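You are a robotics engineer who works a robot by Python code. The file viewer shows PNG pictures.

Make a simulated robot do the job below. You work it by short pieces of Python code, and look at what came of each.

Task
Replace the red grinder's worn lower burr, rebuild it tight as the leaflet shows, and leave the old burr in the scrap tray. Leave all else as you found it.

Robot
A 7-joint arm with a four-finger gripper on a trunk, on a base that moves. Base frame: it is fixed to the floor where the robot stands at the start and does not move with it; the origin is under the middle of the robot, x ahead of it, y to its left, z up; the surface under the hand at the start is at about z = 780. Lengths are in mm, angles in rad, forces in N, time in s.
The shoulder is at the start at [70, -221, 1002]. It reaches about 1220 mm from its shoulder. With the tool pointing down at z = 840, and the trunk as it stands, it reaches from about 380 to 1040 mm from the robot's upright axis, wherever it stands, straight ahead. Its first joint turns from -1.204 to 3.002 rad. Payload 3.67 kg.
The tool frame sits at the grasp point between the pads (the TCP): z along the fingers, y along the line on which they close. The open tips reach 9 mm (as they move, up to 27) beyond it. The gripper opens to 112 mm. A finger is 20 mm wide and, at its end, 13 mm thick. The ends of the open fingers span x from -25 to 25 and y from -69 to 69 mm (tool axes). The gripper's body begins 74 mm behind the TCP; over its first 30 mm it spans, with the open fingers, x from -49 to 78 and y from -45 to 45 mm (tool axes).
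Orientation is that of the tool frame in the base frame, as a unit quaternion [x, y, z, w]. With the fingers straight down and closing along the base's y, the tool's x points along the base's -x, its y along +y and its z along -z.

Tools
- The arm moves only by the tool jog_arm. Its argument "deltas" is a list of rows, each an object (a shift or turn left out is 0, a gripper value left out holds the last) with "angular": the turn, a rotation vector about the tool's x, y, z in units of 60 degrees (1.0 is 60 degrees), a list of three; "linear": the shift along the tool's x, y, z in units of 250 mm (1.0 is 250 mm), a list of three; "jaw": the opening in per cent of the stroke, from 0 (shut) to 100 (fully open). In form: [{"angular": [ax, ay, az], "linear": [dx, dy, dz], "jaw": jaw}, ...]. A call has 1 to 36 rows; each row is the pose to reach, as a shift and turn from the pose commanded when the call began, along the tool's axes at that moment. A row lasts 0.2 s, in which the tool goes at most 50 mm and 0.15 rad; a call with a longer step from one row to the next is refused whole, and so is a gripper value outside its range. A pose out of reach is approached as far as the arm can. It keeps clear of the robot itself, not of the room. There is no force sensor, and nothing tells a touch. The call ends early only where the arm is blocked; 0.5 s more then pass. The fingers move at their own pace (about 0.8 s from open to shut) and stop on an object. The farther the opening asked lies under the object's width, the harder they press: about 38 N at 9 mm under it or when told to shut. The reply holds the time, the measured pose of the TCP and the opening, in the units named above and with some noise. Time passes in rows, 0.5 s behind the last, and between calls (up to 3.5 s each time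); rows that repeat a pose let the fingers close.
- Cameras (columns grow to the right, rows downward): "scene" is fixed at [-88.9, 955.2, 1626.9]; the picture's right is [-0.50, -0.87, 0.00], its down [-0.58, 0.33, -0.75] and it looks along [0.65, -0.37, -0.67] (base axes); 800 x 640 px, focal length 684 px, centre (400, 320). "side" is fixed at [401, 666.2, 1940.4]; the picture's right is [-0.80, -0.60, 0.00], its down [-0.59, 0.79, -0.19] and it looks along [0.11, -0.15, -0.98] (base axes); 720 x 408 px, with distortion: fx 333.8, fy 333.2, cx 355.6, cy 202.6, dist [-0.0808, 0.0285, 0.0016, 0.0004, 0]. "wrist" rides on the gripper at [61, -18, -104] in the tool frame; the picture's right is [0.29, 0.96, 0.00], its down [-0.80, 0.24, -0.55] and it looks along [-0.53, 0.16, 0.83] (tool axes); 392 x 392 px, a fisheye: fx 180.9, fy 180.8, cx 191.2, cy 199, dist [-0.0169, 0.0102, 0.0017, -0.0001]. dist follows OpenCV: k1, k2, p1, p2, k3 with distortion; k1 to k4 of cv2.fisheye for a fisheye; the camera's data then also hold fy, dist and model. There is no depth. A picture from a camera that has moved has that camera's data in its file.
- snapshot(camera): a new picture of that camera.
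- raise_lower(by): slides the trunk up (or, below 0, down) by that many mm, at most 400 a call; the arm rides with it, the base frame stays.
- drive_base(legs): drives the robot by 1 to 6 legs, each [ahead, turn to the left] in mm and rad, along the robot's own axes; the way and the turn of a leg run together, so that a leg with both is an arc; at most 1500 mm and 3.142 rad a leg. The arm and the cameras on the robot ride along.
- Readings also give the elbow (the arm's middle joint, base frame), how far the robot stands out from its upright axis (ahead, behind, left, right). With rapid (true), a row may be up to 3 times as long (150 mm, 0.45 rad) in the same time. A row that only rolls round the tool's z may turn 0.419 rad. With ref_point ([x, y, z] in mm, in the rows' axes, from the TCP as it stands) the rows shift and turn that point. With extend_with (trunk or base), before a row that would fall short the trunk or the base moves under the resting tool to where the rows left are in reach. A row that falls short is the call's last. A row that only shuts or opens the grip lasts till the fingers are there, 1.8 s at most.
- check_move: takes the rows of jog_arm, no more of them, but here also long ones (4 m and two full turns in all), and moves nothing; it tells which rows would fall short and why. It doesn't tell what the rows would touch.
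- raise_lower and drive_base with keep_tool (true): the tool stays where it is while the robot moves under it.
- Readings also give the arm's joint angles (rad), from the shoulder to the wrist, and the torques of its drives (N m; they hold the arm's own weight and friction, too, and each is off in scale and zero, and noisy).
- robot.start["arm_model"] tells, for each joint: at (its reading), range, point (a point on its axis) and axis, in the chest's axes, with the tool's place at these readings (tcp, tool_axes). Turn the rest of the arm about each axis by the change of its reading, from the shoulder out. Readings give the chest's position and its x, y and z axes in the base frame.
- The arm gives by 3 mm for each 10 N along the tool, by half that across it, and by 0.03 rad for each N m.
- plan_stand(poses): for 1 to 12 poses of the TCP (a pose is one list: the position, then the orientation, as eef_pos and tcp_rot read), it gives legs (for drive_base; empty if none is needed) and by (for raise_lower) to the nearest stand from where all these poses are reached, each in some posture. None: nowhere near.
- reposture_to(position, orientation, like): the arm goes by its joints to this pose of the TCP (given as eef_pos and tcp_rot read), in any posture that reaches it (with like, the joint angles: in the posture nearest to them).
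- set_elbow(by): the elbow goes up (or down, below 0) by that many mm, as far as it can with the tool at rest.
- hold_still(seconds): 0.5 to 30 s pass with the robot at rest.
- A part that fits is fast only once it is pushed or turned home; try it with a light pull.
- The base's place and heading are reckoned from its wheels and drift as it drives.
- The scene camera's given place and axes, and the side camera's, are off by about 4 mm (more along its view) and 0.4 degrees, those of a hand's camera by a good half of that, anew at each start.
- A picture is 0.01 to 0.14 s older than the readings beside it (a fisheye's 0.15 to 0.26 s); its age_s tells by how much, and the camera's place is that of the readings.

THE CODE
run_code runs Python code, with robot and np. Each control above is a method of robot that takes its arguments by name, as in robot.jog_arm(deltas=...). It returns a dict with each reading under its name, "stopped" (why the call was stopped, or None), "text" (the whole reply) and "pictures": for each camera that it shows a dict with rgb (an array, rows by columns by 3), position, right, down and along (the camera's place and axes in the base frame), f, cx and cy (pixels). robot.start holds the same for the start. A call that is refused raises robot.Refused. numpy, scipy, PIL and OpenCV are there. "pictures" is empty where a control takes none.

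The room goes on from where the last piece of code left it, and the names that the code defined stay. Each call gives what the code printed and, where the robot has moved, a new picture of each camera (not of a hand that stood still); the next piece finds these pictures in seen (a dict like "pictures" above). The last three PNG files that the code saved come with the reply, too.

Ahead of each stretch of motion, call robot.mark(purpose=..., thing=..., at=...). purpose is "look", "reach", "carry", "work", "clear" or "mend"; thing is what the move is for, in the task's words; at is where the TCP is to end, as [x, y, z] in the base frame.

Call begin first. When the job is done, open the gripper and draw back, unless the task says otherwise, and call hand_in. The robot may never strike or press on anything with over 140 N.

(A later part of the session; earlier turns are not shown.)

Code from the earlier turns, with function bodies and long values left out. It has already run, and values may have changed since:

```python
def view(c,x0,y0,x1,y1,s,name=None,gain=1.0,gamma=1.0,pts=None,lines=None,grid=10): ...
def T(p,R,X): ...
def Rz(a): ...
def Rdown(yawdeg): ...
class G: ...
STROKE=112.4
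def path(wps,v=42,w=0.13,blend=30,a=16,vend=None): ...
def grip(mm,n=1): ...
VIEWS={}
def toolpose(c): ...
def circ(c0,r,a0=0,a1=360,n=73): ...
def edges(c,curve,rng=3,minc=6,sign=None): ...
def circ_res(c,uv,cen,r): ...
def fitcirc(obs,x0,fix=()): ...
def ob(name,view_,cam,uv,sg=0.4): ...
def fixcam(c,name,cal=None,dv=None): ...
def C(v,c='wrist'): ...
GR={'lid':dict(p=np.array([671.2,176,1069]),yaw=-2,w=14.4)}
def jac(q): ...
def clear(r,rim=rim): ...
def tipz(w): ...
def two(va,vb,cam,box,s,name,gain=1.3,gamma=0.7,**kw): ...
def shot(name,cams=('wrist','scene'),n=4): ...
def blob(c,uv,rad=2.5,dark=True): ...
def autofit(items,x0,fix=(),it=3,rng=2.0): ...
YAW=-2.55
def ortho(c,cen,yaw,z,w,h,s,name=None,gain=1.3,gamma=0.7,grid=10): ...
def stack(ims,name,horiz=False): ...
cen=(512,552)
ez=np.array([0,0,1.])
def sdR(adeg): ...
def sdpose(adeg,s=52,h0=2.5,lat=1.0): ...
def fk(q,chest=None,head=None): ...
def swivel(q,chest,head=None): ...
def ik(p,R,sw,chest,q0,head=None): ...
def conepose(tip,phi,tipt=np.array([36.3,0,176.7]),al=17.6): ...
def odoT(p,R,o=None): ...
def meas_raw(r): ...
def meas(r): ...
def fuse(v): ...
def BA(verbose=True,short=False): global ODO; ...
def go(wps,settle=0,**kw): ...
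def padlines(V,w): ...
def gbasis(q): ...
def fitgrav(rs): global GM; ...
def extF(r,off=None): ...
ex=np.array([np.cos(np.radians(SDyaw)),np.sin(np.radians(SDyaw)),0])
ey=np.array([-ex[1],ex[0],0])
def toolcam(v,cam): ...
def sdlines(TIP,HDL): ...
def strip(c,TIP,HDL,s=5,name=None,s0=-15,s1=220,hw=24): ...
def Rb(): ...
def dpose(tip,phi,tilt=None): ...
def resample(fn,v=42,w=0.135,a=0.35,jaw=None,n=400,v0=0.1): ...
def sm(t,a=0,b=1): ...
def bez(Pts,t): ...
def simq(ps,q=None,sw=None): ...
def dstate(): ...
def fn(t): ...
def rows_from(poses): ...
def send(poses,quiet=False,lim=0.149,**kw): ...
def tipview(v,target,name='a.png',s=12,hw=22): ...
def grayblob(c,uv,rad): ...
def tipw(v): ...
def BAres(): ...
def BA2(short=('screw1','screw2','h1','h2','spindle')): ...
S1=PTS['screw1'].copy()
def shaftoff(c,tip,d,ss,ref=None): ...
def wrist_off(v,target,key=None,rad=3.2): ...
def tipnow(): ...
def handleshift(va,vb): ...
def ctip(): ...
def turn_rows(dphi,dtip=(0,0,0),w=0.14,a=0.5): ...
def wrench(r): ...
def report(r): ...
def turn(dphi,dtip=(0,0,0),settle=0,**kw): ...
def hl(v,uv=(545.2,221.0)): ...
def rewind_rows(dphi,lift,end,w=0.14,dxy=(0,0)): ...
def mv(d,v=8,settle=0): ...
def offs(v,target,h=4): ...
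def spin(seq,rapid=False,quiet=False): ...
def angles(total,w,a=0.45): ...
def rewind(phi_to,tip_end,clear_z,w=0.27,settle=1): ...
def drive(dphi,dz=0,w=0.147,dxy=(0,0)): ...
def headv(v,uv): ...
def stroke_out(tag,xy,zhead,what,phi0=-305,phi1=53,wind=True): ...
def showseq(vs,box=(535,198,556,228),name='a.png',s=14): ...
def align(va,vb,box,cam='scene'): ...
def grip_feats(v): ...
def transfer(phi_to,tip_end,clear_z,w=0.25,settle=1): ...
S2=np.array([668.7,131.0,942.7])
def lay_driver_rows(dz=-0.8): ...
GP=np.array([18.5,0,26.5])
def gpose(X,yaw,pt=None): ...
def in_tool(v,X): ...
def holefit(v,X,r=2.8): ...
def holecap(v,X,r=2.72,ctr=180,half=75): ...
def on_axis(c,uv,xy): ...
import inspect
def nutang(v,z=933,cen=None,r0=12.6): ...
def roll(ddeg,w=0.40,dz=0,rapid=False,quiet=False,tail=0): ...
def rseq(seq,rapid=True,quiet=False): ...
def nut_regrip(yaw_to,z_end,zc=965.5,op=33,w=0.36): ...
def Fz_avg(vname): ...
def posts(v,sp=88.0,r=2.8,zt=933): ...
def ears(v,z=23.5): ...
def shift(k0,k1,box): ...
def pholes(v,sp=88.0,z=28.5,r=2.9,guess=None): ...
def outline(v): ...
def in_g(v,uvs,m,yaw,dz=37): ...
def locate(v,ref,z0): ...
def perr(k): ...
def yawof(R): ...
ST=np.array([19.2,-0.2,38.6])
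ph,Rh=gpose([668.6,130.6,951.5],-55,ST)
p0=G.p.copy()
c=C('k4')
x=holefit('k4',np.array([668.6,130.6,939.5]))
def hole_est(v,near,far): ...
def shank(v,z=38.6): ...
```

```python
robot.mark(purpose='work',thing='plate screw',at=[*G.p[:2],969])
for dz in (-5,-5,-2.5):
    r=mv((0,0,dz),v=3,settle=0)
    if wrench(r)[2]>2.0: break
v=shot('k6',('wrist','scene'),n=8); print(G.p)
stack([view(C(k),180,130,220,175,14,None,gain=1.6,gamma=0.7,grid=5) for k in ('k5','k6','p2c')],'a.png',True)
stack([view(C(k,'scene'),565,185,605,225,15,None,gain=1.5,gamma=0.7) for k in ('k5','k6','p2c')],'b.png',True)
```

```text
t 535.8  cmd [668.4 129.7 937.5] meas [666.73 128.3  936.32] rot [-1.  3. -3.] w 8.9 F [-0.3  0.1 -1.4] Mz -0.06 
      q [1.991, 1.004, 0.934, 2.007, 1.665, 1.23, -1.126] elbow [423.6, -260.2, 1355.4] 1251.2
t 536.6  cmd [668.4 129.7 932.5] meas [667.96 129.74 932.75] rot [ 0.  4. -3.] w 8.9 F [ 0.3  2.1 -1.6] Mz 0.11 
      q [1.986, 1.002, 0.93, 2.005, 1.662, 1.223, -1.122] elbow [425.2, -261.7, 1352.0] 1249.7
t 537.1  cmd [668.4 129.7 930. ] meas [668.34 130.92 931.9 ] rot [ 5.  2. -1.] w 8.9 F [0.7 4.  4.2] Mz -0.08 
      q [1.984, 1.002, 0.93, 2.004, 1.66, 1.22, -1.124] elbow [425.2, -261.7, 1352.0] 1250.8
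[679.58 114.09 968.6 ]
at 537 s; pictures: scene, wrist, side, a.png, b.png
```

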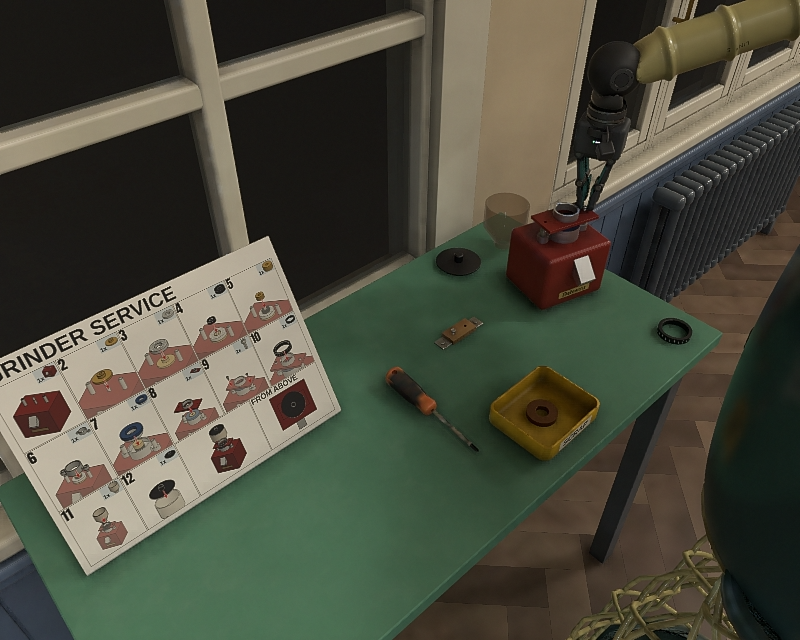

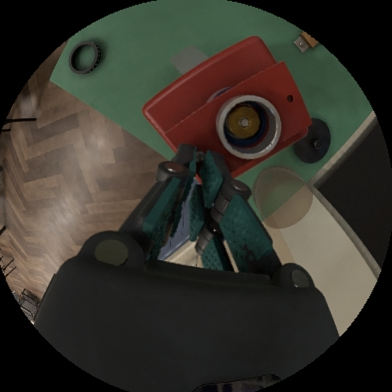

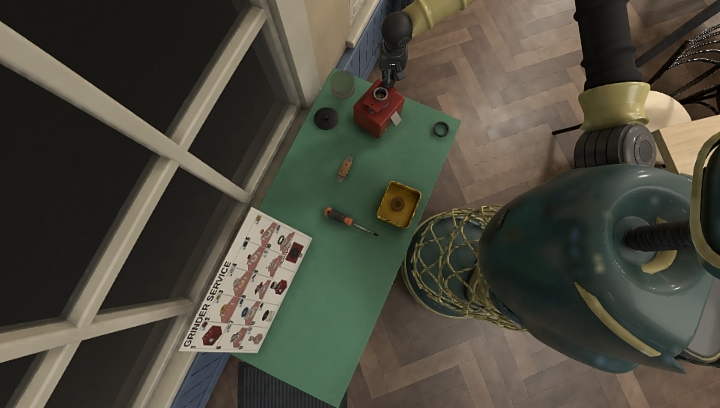

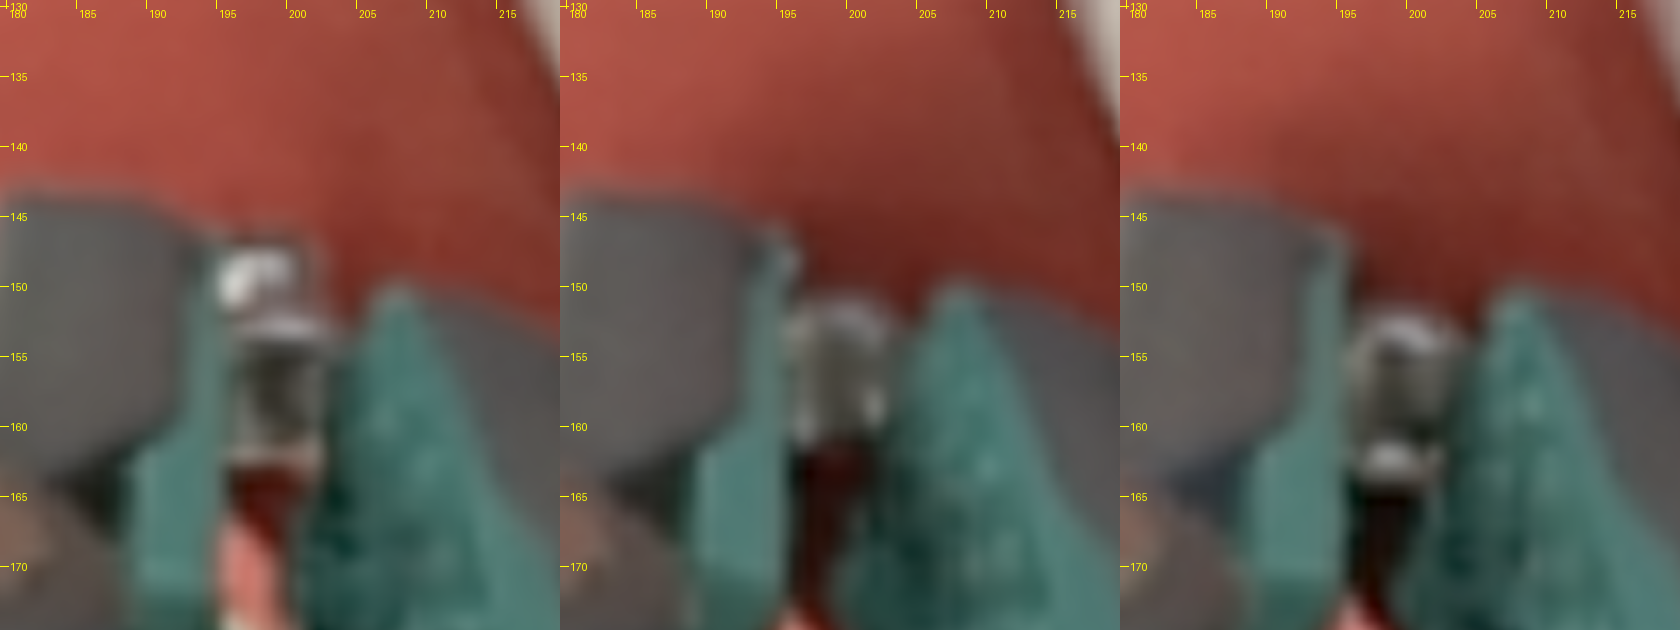

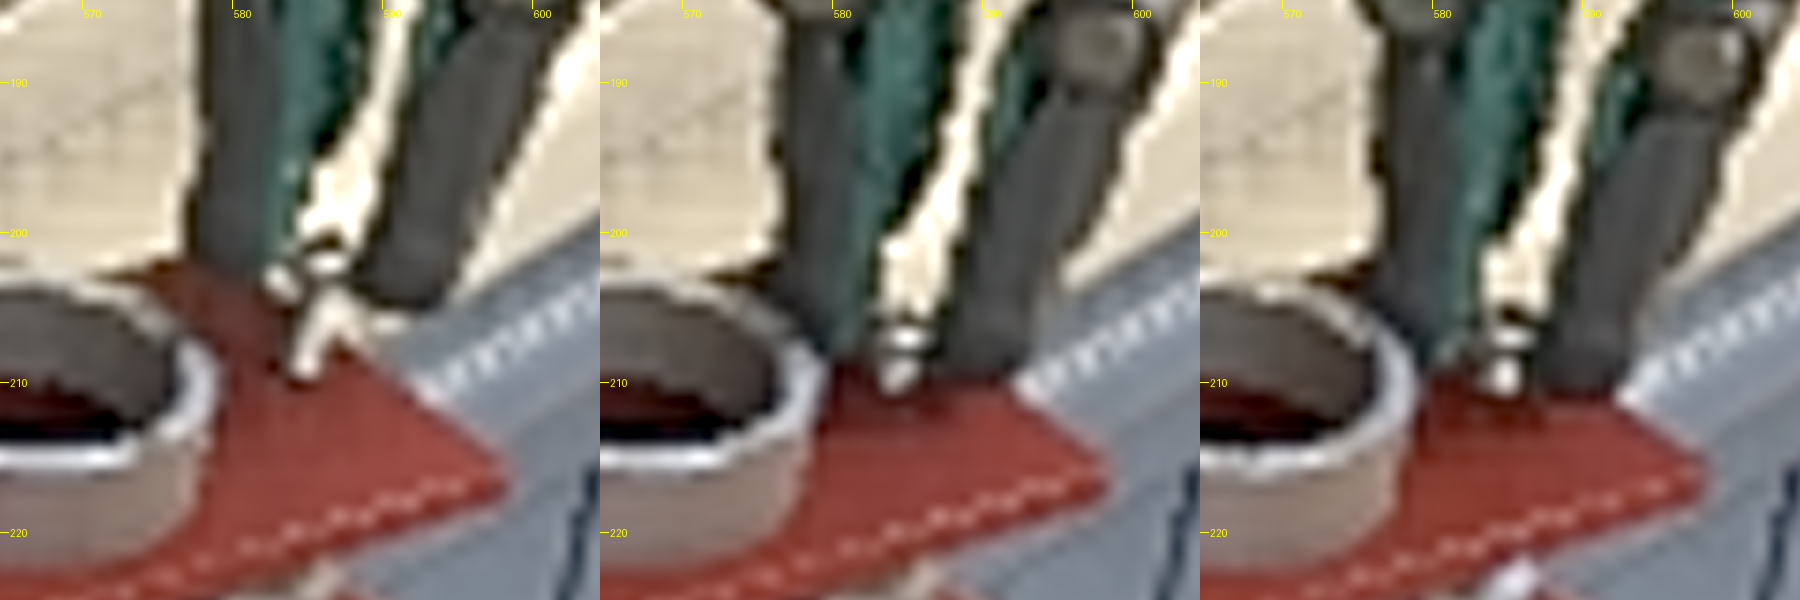

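```python
robot.mark(purpose='clear',thing='plate screw',at=[*G.p[:2],1000])
send([(G.p+[0,0.6,1.2],G.R,G.jaw),(G.p+[0,0.6,1.2],G.R,17/STROKE*100)])
G.cp=GP.copy()
pg,Rg=gpose([639.9,424.3,793.3],12)
robot.mark(purpose='reach',thing='plate screw',at=pg.tolist())
p0=G.p.copy()
r=go([((*p0[:2],1008),None,17,18),((672,230,1010),Rdown(-30),17),((*pg[:2],960),Rdown(5),17),((*pg[:2],870),Rg,17),(pg+[0,0,8],Rg,17,16)],blend=20,settle=2); G.yaw=12
v=shot('k7',('wrist','scene'),n=8)
c=C('k7'); x=autofit([(c,0,360)],[640,424.3,797,4.0],fix=(2,),rng=1.5); print(x,in_tool('k7',x[0][:3]))
stack([view(C(k),170,125,230,175,12,None,gain=1.4,gamma=0.7,grid=5) for k in ('k1','k7')],'a.png',True)
stack([view(C(k,'scene'),525,190,605,240,10,None,gain=1.5,gamma=0.7) for k in ('k1','k7')],'b.png',True)
```

```text
t 538.0  cmd [668.4 130.3 931.2] meas [669.14 130.03 929.  ] rot [ 5.  2. -1.] w 16.8 F [ 0.2  0.5 -2.4] Mz 0.02 
      q [1.983, 1.002, 0.93, 2.004, 1.66, 1.218, -1.124] elbow [426.0, -262.4, 1351.3] 1250.7
t 541.9  cmd [639.9 424.3 801.3] meas [639.61 425.08 801.36] rot [ 2. -2. -1.] w 16.8 F [ 0.4  0.2 -0.1] Mz 0.07 
      q [1.67, 0.403, 1.037, 1.785, 1.555, 1.065, -1.847] elbow [592.5, 10.9, 1281.1] 1251.2
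(array([640.26, 425.08, 797.  ,   3.82]), 0.26, [42]) [18.58  0.14 31.09]
at 542 s; pictures: scene, wrist, side, a.png, b.png
```

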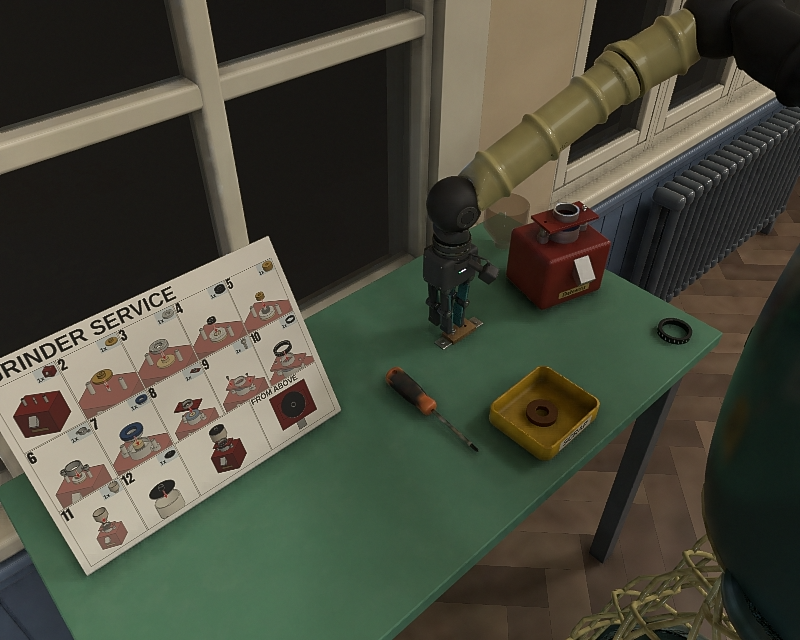

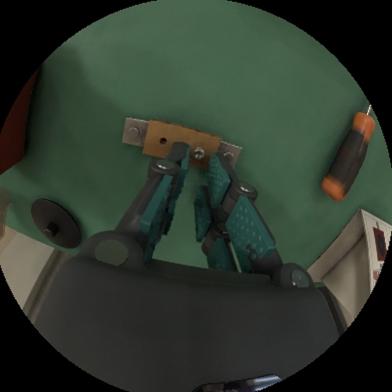

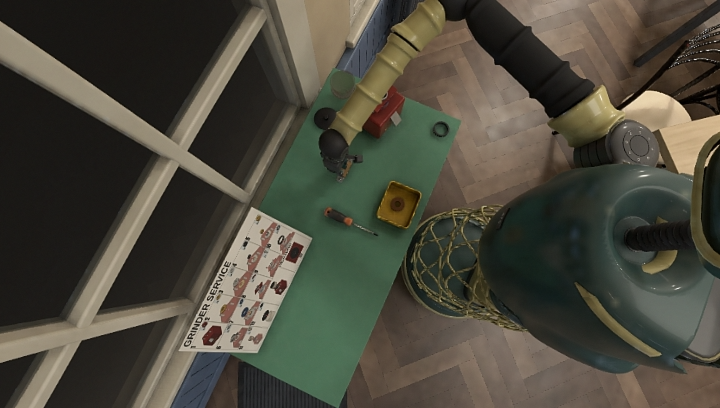

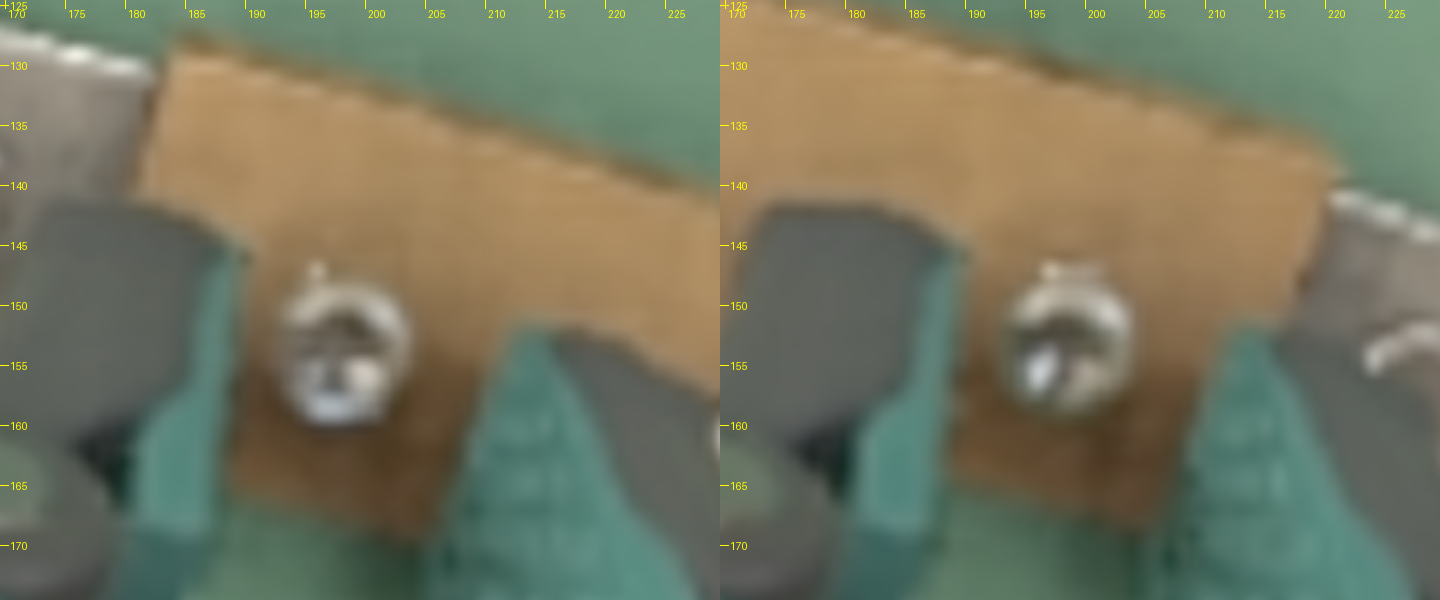

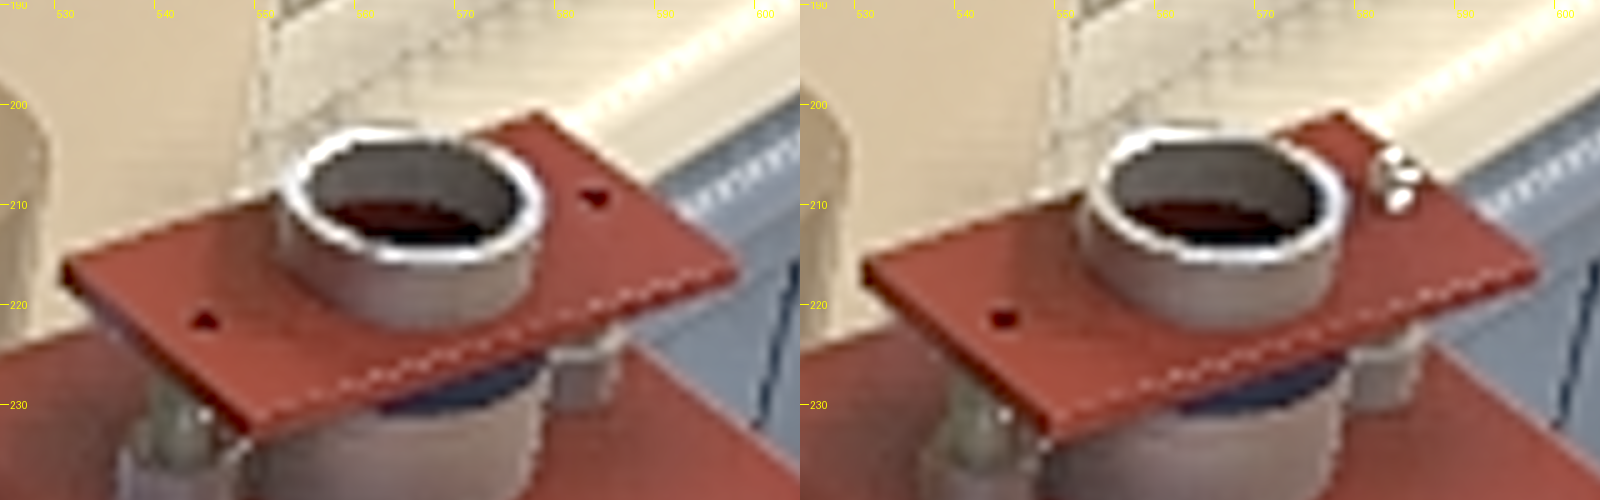

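```python
r=go([(pg+[-0.2,0.1,0],None,None)],v=6)
r=grip(3)
ST=np.array([18.9,-0.2,38.6]); G.cp=ST.copy()
ph,Rh=gpose([672.3,218.6,950],50,ST)
robot.mark(purpose='carry',thing='plate screw',at=(ph+[0,0,-19.5]).tolist())
p0=G.p.copy()
r=go([((*p0[:2],838),None,None,8),((*p0[:2],910),None,None),((672,340,1012),Rdown(32),None),((*ph[:2],1012),Rh,None),(ph,Rh,None,14)],blend=22,settle=2); G.yaw=50
v=shot('k8',('wrist','scene'),n=8)
hole_est('k8',S1,S2)
for k in ('p1b','p1c','p1d'):
    try: hole_est(k,S1,S2)
    except Exception as e: print(k,e)
t=toolcam('k8','wrist'); print('shank',autofit([(t,-50,80)],[19.0,-0.2,38.6,2.4],fix=(2,3),rng=1.2))
stack([view(C(k),180,130,220,175,14,None,gain=1.6,gamma=0.7,grid=5) for k in ('k8','k4','p1d')],'a.png',True)
view(C('k8','scene'),525,190,575,240,16,'b.png',gain=1.5,gamma=0.7)
```

```text
t 542.6  cmd [639.7 424.4 793.3] meas [639.51 423.58 794.86] rot [ 2. -2. -1.] w 16.8 F [-0.6 -0.2 -0.2] Mz -0.02 
      q [1.662, 0.4, 1.03, 1.78, 1.546, 1.058, -1.845] elbow [590.9, 12.9, 1277.4] 1251.2
t 543.7  cmd [639.7 424.4 793.3] meas [639.01 423.68 794.86] rot [ 2. -2. -1.] w 8.6 F [ 0.3 -0.3  0.1] Mz -0.04 
      q [1.662, 0.4, 1.03, 1.78, 1.546, 1.058, -1.845] elbow [590.9, 12.9, 1277.4] 1251.2
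t 547.0  cmd [672.3 218.6 950. ] meas [671.71 217.35 949.45] rot [ 0.  4. -4.] w 8.6 F [-0.5 -0.2 -0.3] Mz 0.03 
      q [1.883, 0.817, 1.089, 1.967, 1.681, 1.262, -2.789] elbow [491.8, -184.4, 1352.7] 1252.5
z from neck (array([671.84, 172.99, 952.41,  23.2 ]), 0.08, [60]) far (array([672.71, 133.77, 938.91,   2.66]), 0.51, [50]) L 39.23 -> hole [20.22  0.8  49.11]
z from arm (array([671.79, 172.99, 953.  ,  23.1 ]), 0.08, [60]) far (array([672.66, 133.92, 939.5 ,   2.64]), 0.52, [50]) L 39.08 -> hole [20.25  0.84 48.52]
arc (array([18.78, -0.96, 48.51,  2.8 ]), 0.25, [23])
z from neck (array([669.73, 174.49, 949.8 ,  23.2 ]), 0.1, [60]) far (array([670.13, 133.35, 936.3 ,   2.79]), 0.52, [43]) L 41.14 -> hole [19.53  2.09 32.26]
z from arm (array([669.44, 174.42, 953.  ,  22.59]), 0.1, [60]) far (array([668.42, 135.4 , 939.5 ,   3.18]), 0.41, [29]) L 39.04 -> hole [18.74  1.06 29.06]
arc (array([18.51, -0.25, 29.07,  2.8 ]), 0.31, [19])
z from neck (array([669.94, 174.49, 953.  ,  23.2 ]), 0.1, [60]) far (array([670.28, 133.6 , 939.5 ,   2.74]), 0.47, [44]) L 40.89 -> hole [20.05  1.89 29.53]
z from arm (array([669.94, 174.49, 953.  ,  23.2 ]), 0.1, [60]) far (array([670.28, 133.6 , 939.5 ,   2.74]), 0.47, [44]) L 40.89 -> hole [20.05  1.89 29.53]
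arc (array([18.39,  1.  , 29.54,  2.8 ]), 0.34, [24])
z from neck (array([671.39, 173.67, 952.28,  23.2 ]), 0.09, [60]) far (array([672.41, 133.93, 938.78,   2.9 ]), 0.49, [33]) L 39.74 -> hole [20.68  1.24 47.69]
z from arm (array([671.33, 173.66, 953.  ,  23.08]), 0.09, [60]) far (array([672.34, 134.12, 939.5 ,   2.89]), 0.48, [33]) L 39.55 -> hole [20.71  1.28 46.98]
arc (array([17.32, -1.38, 46.99,  2.8 ]), 0.43, [18])
shank (array([18.43, -0.25, 38.6 ,  2.4 ]), 0.1, [21])
at 547 s; pictures: scene, wrist, side, a.png, b.png
```

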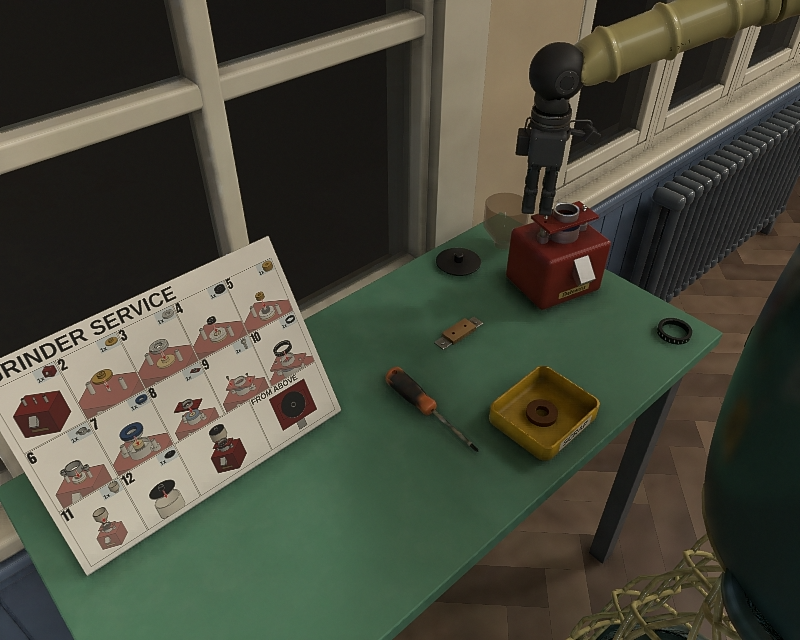

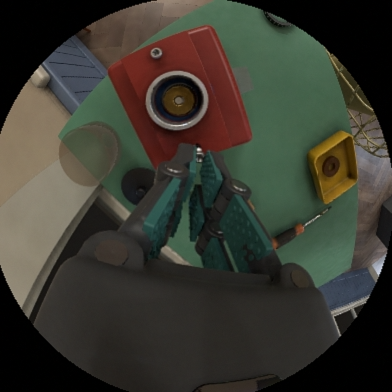

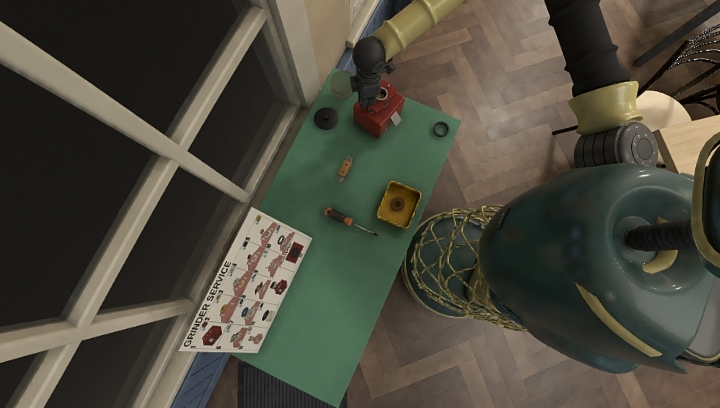

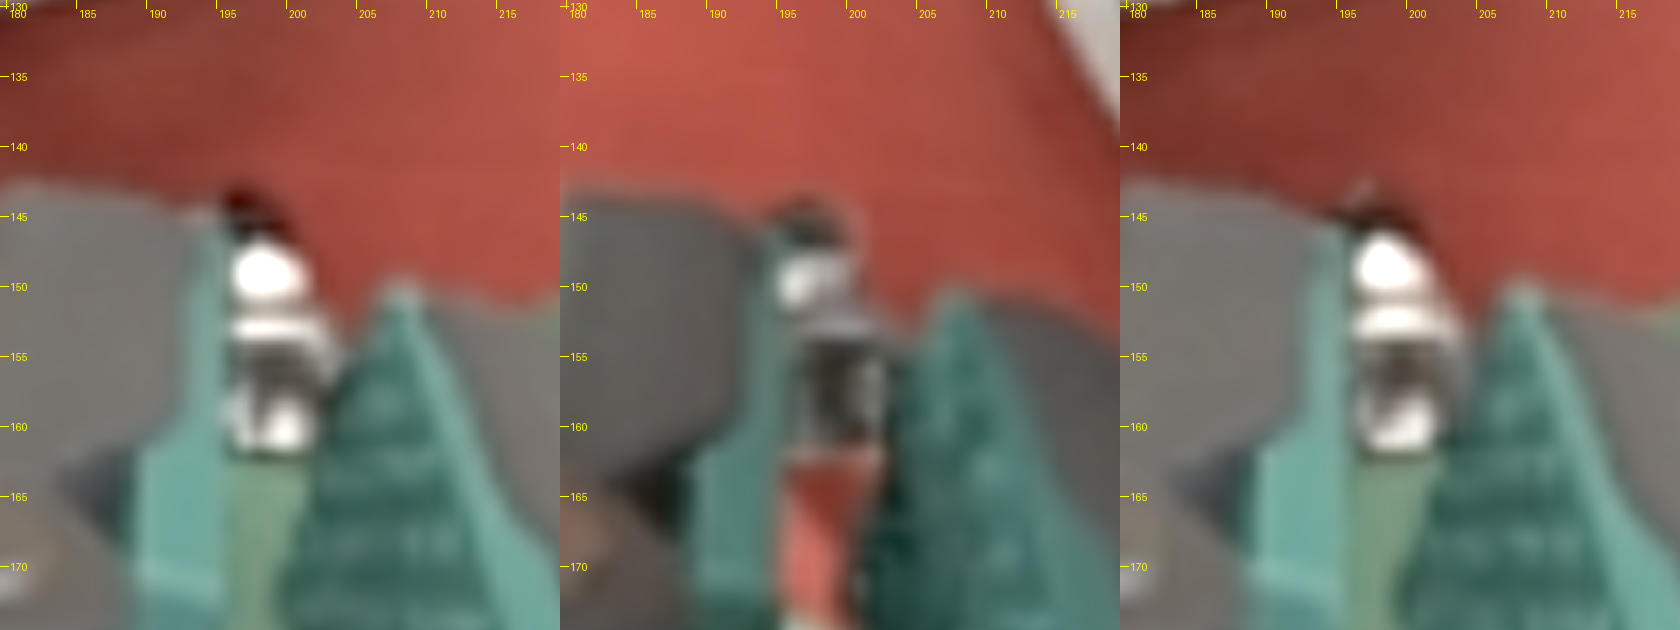

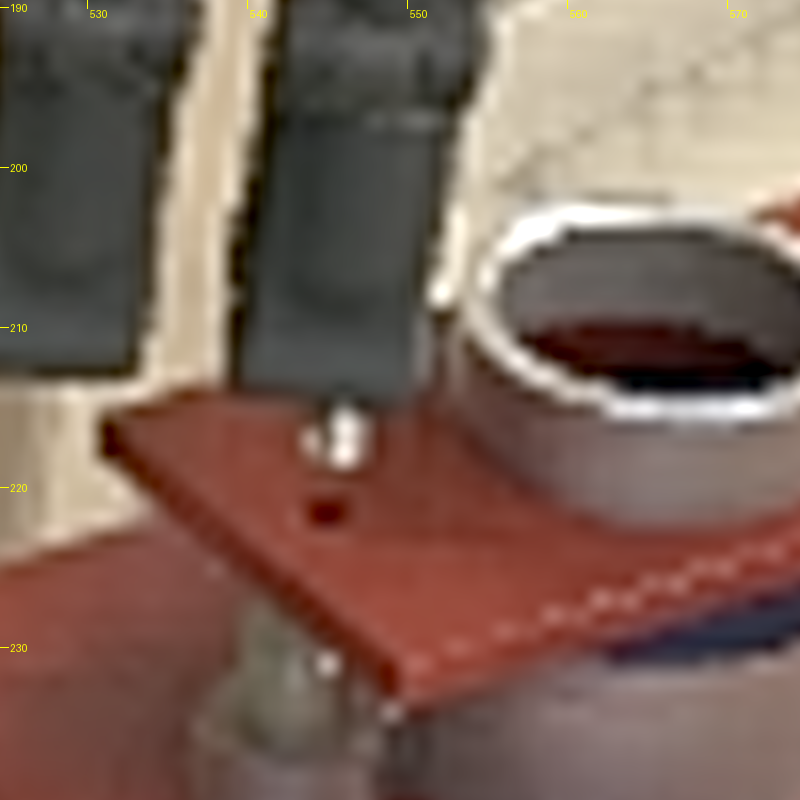

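```python
def by_neck(v,sgn=1):
    c=C(v); nk=autofit([(c,0,360)],[670,174.3,953,23.2],fix=(3,),rng=2.5)[0]; a=np.radians(YAW)
    return in_tool(v,nk[:3]+[-44*np.sin(a)*sgn,44*np.cos(a)*sgn,-13.5]).round(2)
for k in ('k8','p1b','p1c','p1d'): print(k,by_neck(k))
for k in ('k4','k5','k6','p2c','p2d'): print(k,by_neck(k,-1))
t=toolcam('p1d','wrist'); print('shank p1d',autofit([(t,-50,80)],[19.0,-0.2,38.6,2.4],fix=(2,3),rng=1.2))
```

```text
k8 [18.35 -1.46 49.1 ]
p1b [18.03  0.23 32.26]
p1c [18.59  0.08 29.53]
p1d [18.72 -1.15 47.7 ]
k4 [17.69 -0.51 50.07]
k5 [18.65  0.5  41.29]
k6 [17.45 -0.54 31.01]
p2c [18.02  0.14 29.1 ]
p2d [18.6   0.66 33.24]
shank p1d (array([18.9 , -0.33, 38.6 ,  2.4 ]), 0.17, [21])
at 547 s; pictures: none, as the robot has not moved
```

```python
r=go([(G.p+[0.65,-0.9,-7.5],None,None)],v=6,settle=2)
v=shot('k9',('wrist','scene'),n=8); print(by_neck('k9'))
stack([view(C(k),180,130,220,175,14,None,gain=1.6,gamma=0.7,grid=5) for k in ('k9','k5')],'a.png',True)
view(C('k9','scene'),525,195,570,235,18,'b.png',gain=1.5,gamma=0.7)
```

```text
t 547.9  cmd [672.95 217.7  942.5 ] meas [672.91 216.85 943.55] rot [ 0.  4. -4.] w 8.6 F [-0.3  0.2 -0.6] Mz 0.06 
      q [1.874, 0.815, 1.082, 1.965, 1.672, 1.251, -2.787] elbow [495.2, -184.7, 1353.1] 1252.5
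[18.46  0.44 53.24]
at 548 s; pictures: scene, wrist, side, a.png, b.png
```

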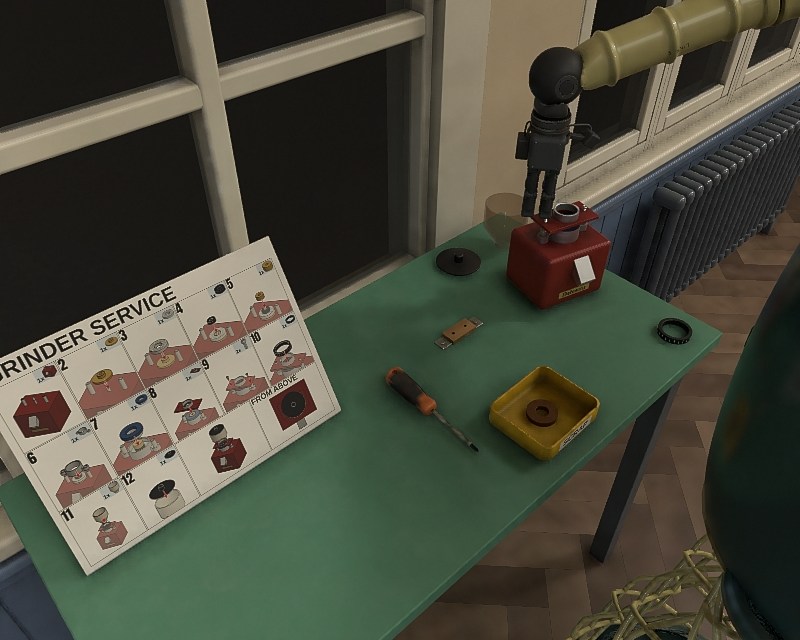

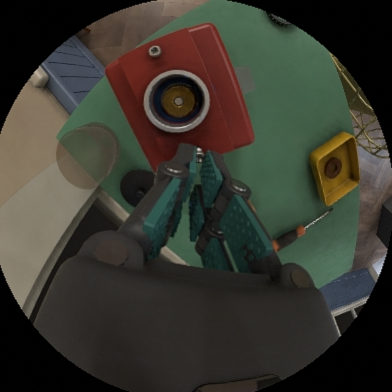

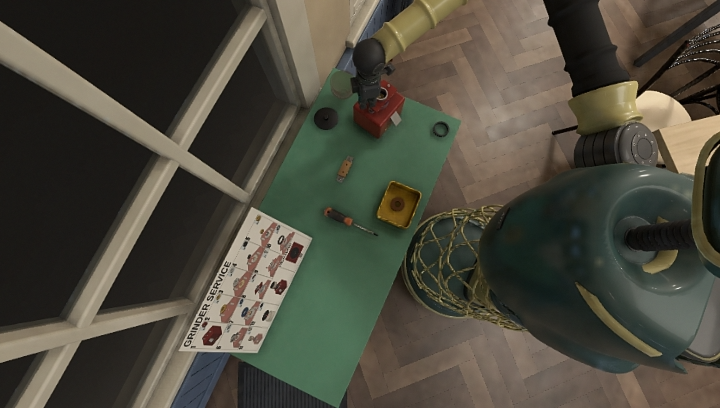

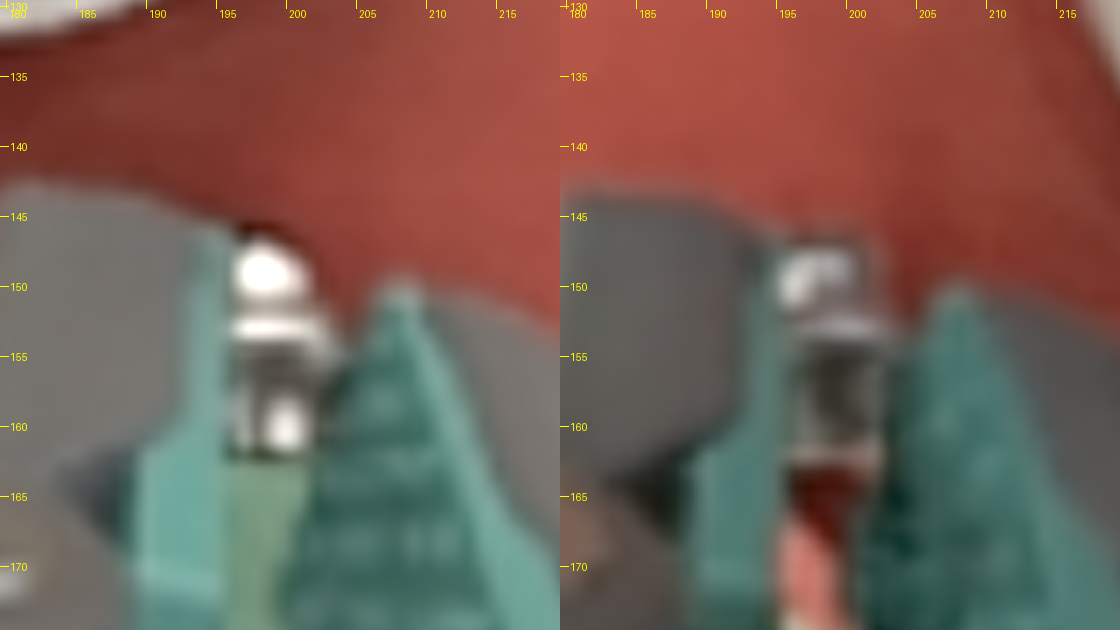

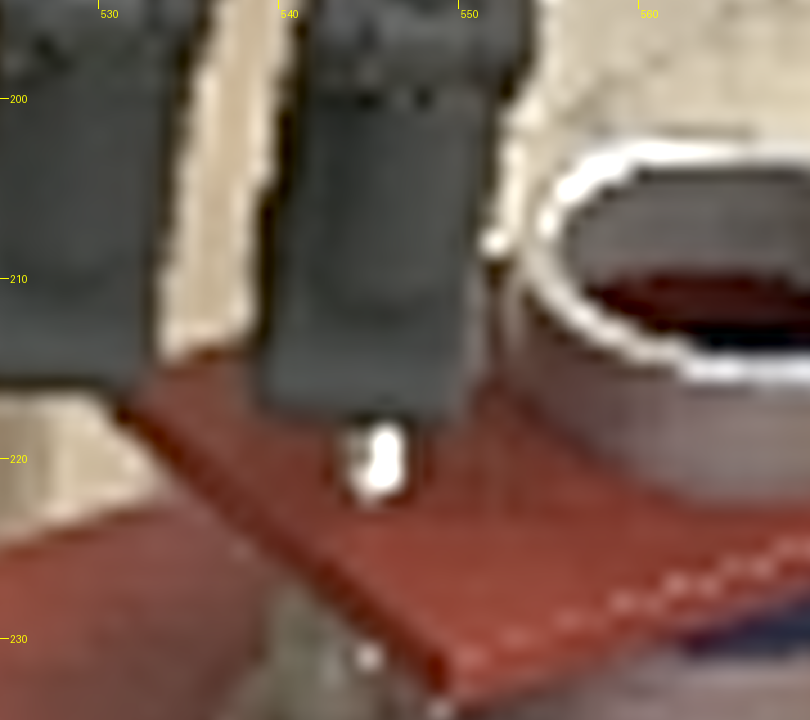

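```python
def by_neck(v,sgn=1,c0=(671.5,173.3)):
    c=C(v); nk=autofit([(c,0,360)],[*c0,953,23.4],fix=(2,),rng=1.5)[0]; nk=autofit([(c,0,360)],[*nk[:3],23.2],fix=(3,),rng=1.2)[0]; a=np.radians(YAW)
    return in_tool(v,nk[:3]+[-44*np.sin(a)*sgn,44*np.cos(a)*sgn,-13.5]).round(2)
b=by_neck('k9'); print(b)
assert abs(b[0]-18.2)<0.9 and abs(b[1]-0.1)<0.9
robot.mark(purpose='work',thing='plate screw',at=[*G.p[:2],969])
for dz in (-5,-5,-2.5):
    r=mv((0,0,dz),v=3,settle=0)
    if wrench(r)[2]>2.0: break
v=shot('k10',('wrist','scene'),n=8); print(G.p)
stack([view(C(k),180,130,220,175,14,None,gain=1.6,gamma=0.7,grid=5) for k in ('k9','k10','p1c')],'a.png',True)
stack([view(C(k,'scene'),525,195,570,235,13,None,gain=1.5,gamma=0.7) for k in ('k10','p1c')],'b.png',True)
```

```text
[18.15 -0.99 41.4 ]
Traceback (most recent call last):
  File "code163", line 5, in <module>
    assert abs(b[0]-18.2)<0.9 and abs(b[1]-0.1)<0.9
           ^^^^^^^^^^^^^^^^^^^^^^^^^^^^^^^^^^^^^^^^
AssertionError
at 548 s; pictures: none, as the robot has not moved
```

```python
robot.mark(purpose='work',thing='plate screw',at=[*G.p[:2],969])
r=go([(G.p+[0.42,-0.35,-1],None,None),(G.p+[0.42,-0.35,-5],None,None)],v=2.5,blend=0.5)
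if wrench(r)[2]<2.0:
    for dz in (-5,-2.5):
        r=mv((0,0,dz),v=3,settle=0)
        if wrench(r)[2]>2.0: break
v=shot('k10',('wrist','scene'),n=8); print(G.p)
stack([view(C(k),180,130,220,175,14,None,gain=1.6,gamma=0.7,grid=5) for k in ('k9','k10','p1c')],'a.png',True)
stack([view(C(k,'scene'),525,195,570,235,13,None,gain=1.5,gamma=0.7) for k in ('k10','p1c')],'b.png',True)
```

```text
t 548.8  cmd [673.37 217.35 937.5 ] meas [672.01 217.95 937.05] rot [ 0.  4. -4.] w 8.6 F [-0.2 -0.1 -0.3] Mz 0.04 
      q [1.869, 0.813, 1.079, 1.963, 1.665, 1.246, -2.786] elbow [495.0, -183.8, 1348.2] 1252.5
t 549.9  cmd [673.37 217.35 932.5 ] meas [672.22 216.86 932.55] rot [ 3. -1.  3.] w 8.6 F [-1.6  0.2 -0.9] Mz 0.0 
      q [1.864, 0.813, 1.077, 1.965, 1.656, 1.236, -2.789] elbow [495.4, -181.4, 1346.8] 1252.4
t 550.2  cmd [673.37 217.35 930.  ] meas [671.89 217.69 931.82] rot [ 4. -3.  3.] w 8.6 F [-1.9  1.3  3.5] Mz 0.1 
      q [1.864, 0.815, 1.075, 1.967, 1.655, 1.234, -2.787] elbow [495.4, -181.4, 1346.8] 1252.5
[685.37 231.96 968.6 ]
at 550 s; pictures: scene, wrist, side, a.png, b.png
```

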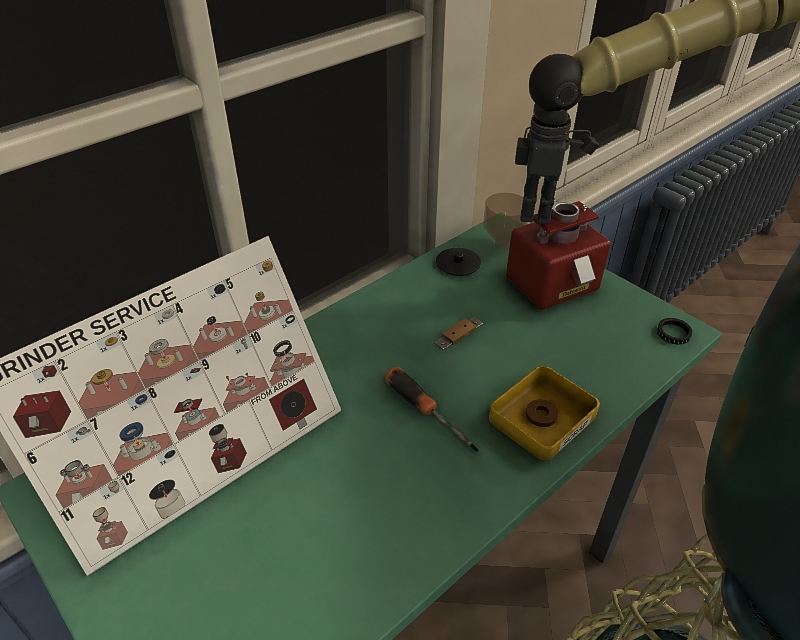

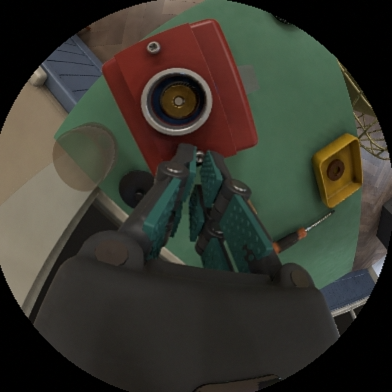

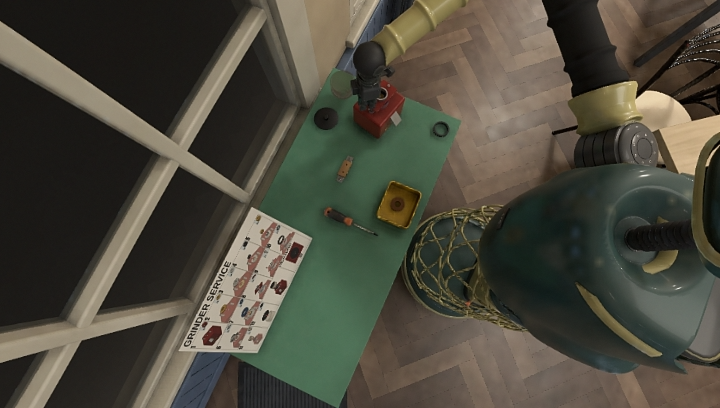

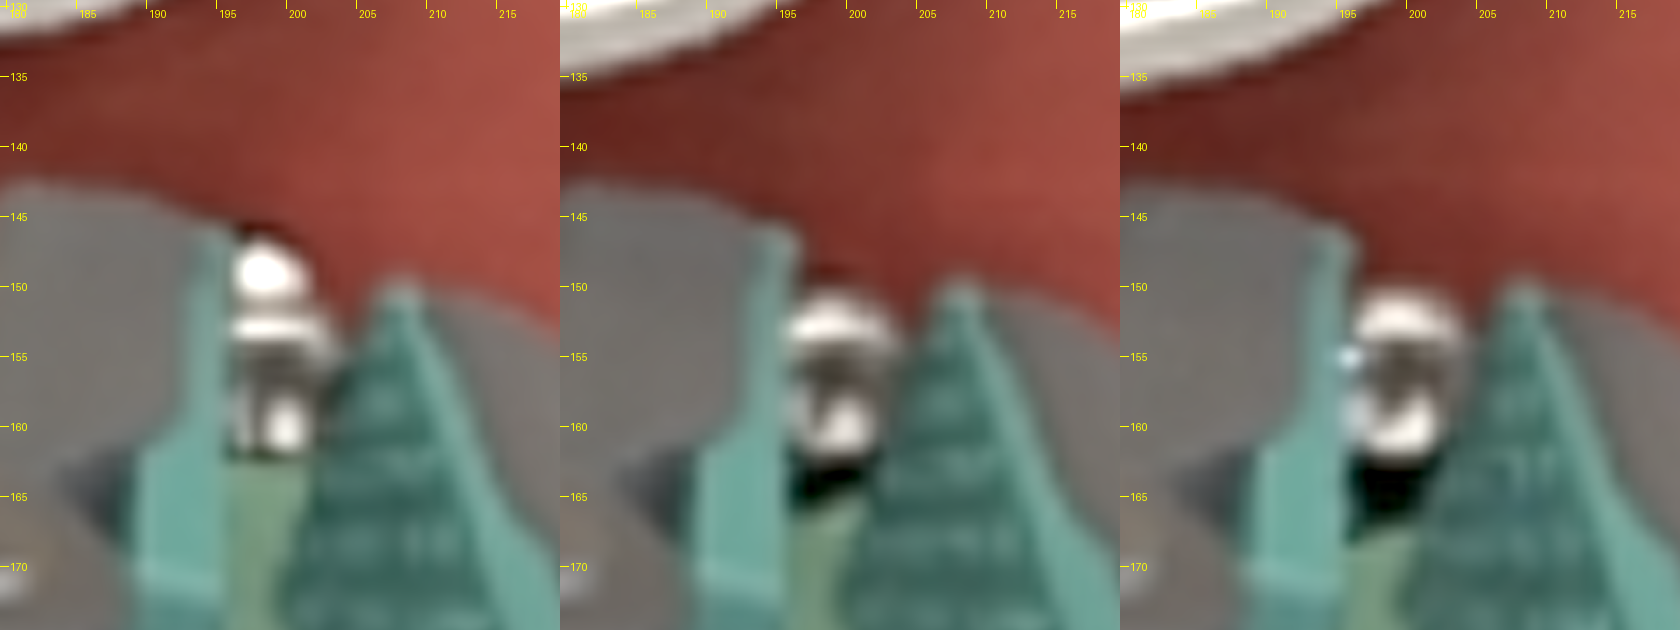

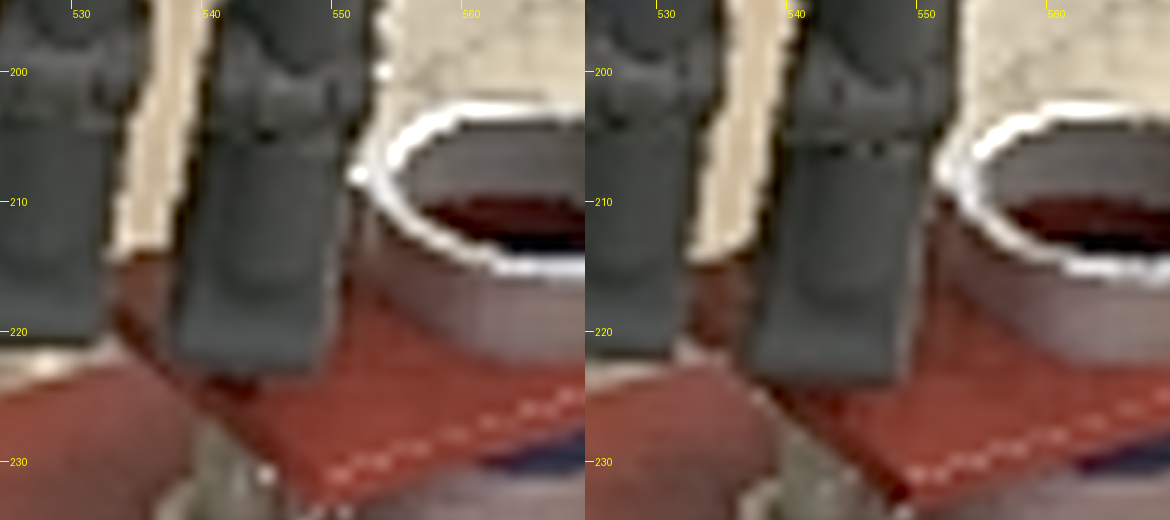

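```python
print(list(VIEWS)[:70])
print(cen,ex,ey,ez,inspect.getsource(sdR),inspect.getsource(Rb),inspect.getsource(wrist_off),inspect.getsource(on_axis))
print(sdpose(20,s=46,h0=2.5,lat=0.9),GR['sd'])
```

```text
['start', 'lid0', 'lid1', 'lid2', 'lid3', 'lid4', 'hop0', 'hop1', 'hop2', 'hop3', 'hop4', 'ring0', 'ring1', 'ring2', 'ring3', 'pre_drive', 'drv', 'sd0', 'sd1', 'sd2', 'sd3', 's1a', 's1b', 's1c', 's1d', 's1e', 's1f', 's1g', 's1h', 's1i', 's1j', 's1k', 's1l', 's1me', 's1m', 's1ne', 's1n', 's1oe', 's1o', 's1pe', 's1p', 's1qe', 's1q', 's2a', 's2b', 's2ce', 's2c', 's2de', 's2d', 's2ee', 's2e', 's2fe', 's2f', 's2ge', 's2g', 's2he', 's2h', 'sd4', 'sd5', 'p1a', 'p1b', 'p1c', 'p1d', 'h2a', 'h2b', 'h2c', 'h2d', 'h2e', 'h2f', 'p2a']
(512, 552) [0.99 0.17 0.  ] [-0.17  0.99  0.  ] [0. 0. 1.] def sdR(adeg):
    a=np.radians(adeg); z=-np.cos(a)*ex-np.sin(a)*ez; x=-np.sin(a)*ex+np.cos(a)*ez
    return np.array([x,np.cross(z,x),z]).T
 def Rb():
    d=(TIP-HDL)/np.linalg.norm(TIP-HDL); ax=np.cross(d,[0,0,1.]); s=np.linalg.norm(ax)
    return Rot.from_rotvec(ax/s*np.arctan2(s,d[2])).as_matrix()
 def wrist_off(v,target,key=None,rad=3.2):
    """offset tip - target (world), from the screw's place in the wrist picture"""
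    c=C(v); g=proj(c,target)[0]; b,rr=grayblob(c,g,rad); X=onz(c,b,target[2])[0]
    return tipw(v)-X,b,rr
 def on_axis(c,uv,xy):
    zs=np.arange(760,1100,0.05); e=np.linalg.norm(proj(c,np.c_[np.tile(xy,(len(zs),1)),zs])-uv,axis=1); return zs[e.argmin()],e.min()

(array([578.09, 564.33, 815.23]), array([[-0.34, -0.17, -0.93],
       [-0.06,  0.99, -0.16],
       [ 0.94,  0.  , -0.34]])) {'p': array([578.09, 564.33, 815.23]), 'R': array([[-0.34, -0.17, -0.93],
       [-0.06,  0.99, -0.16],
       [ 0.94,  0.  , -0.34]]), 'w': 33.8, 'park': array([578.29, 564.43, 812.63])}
at 550 s; pictures: none, as the robot has not moved
```

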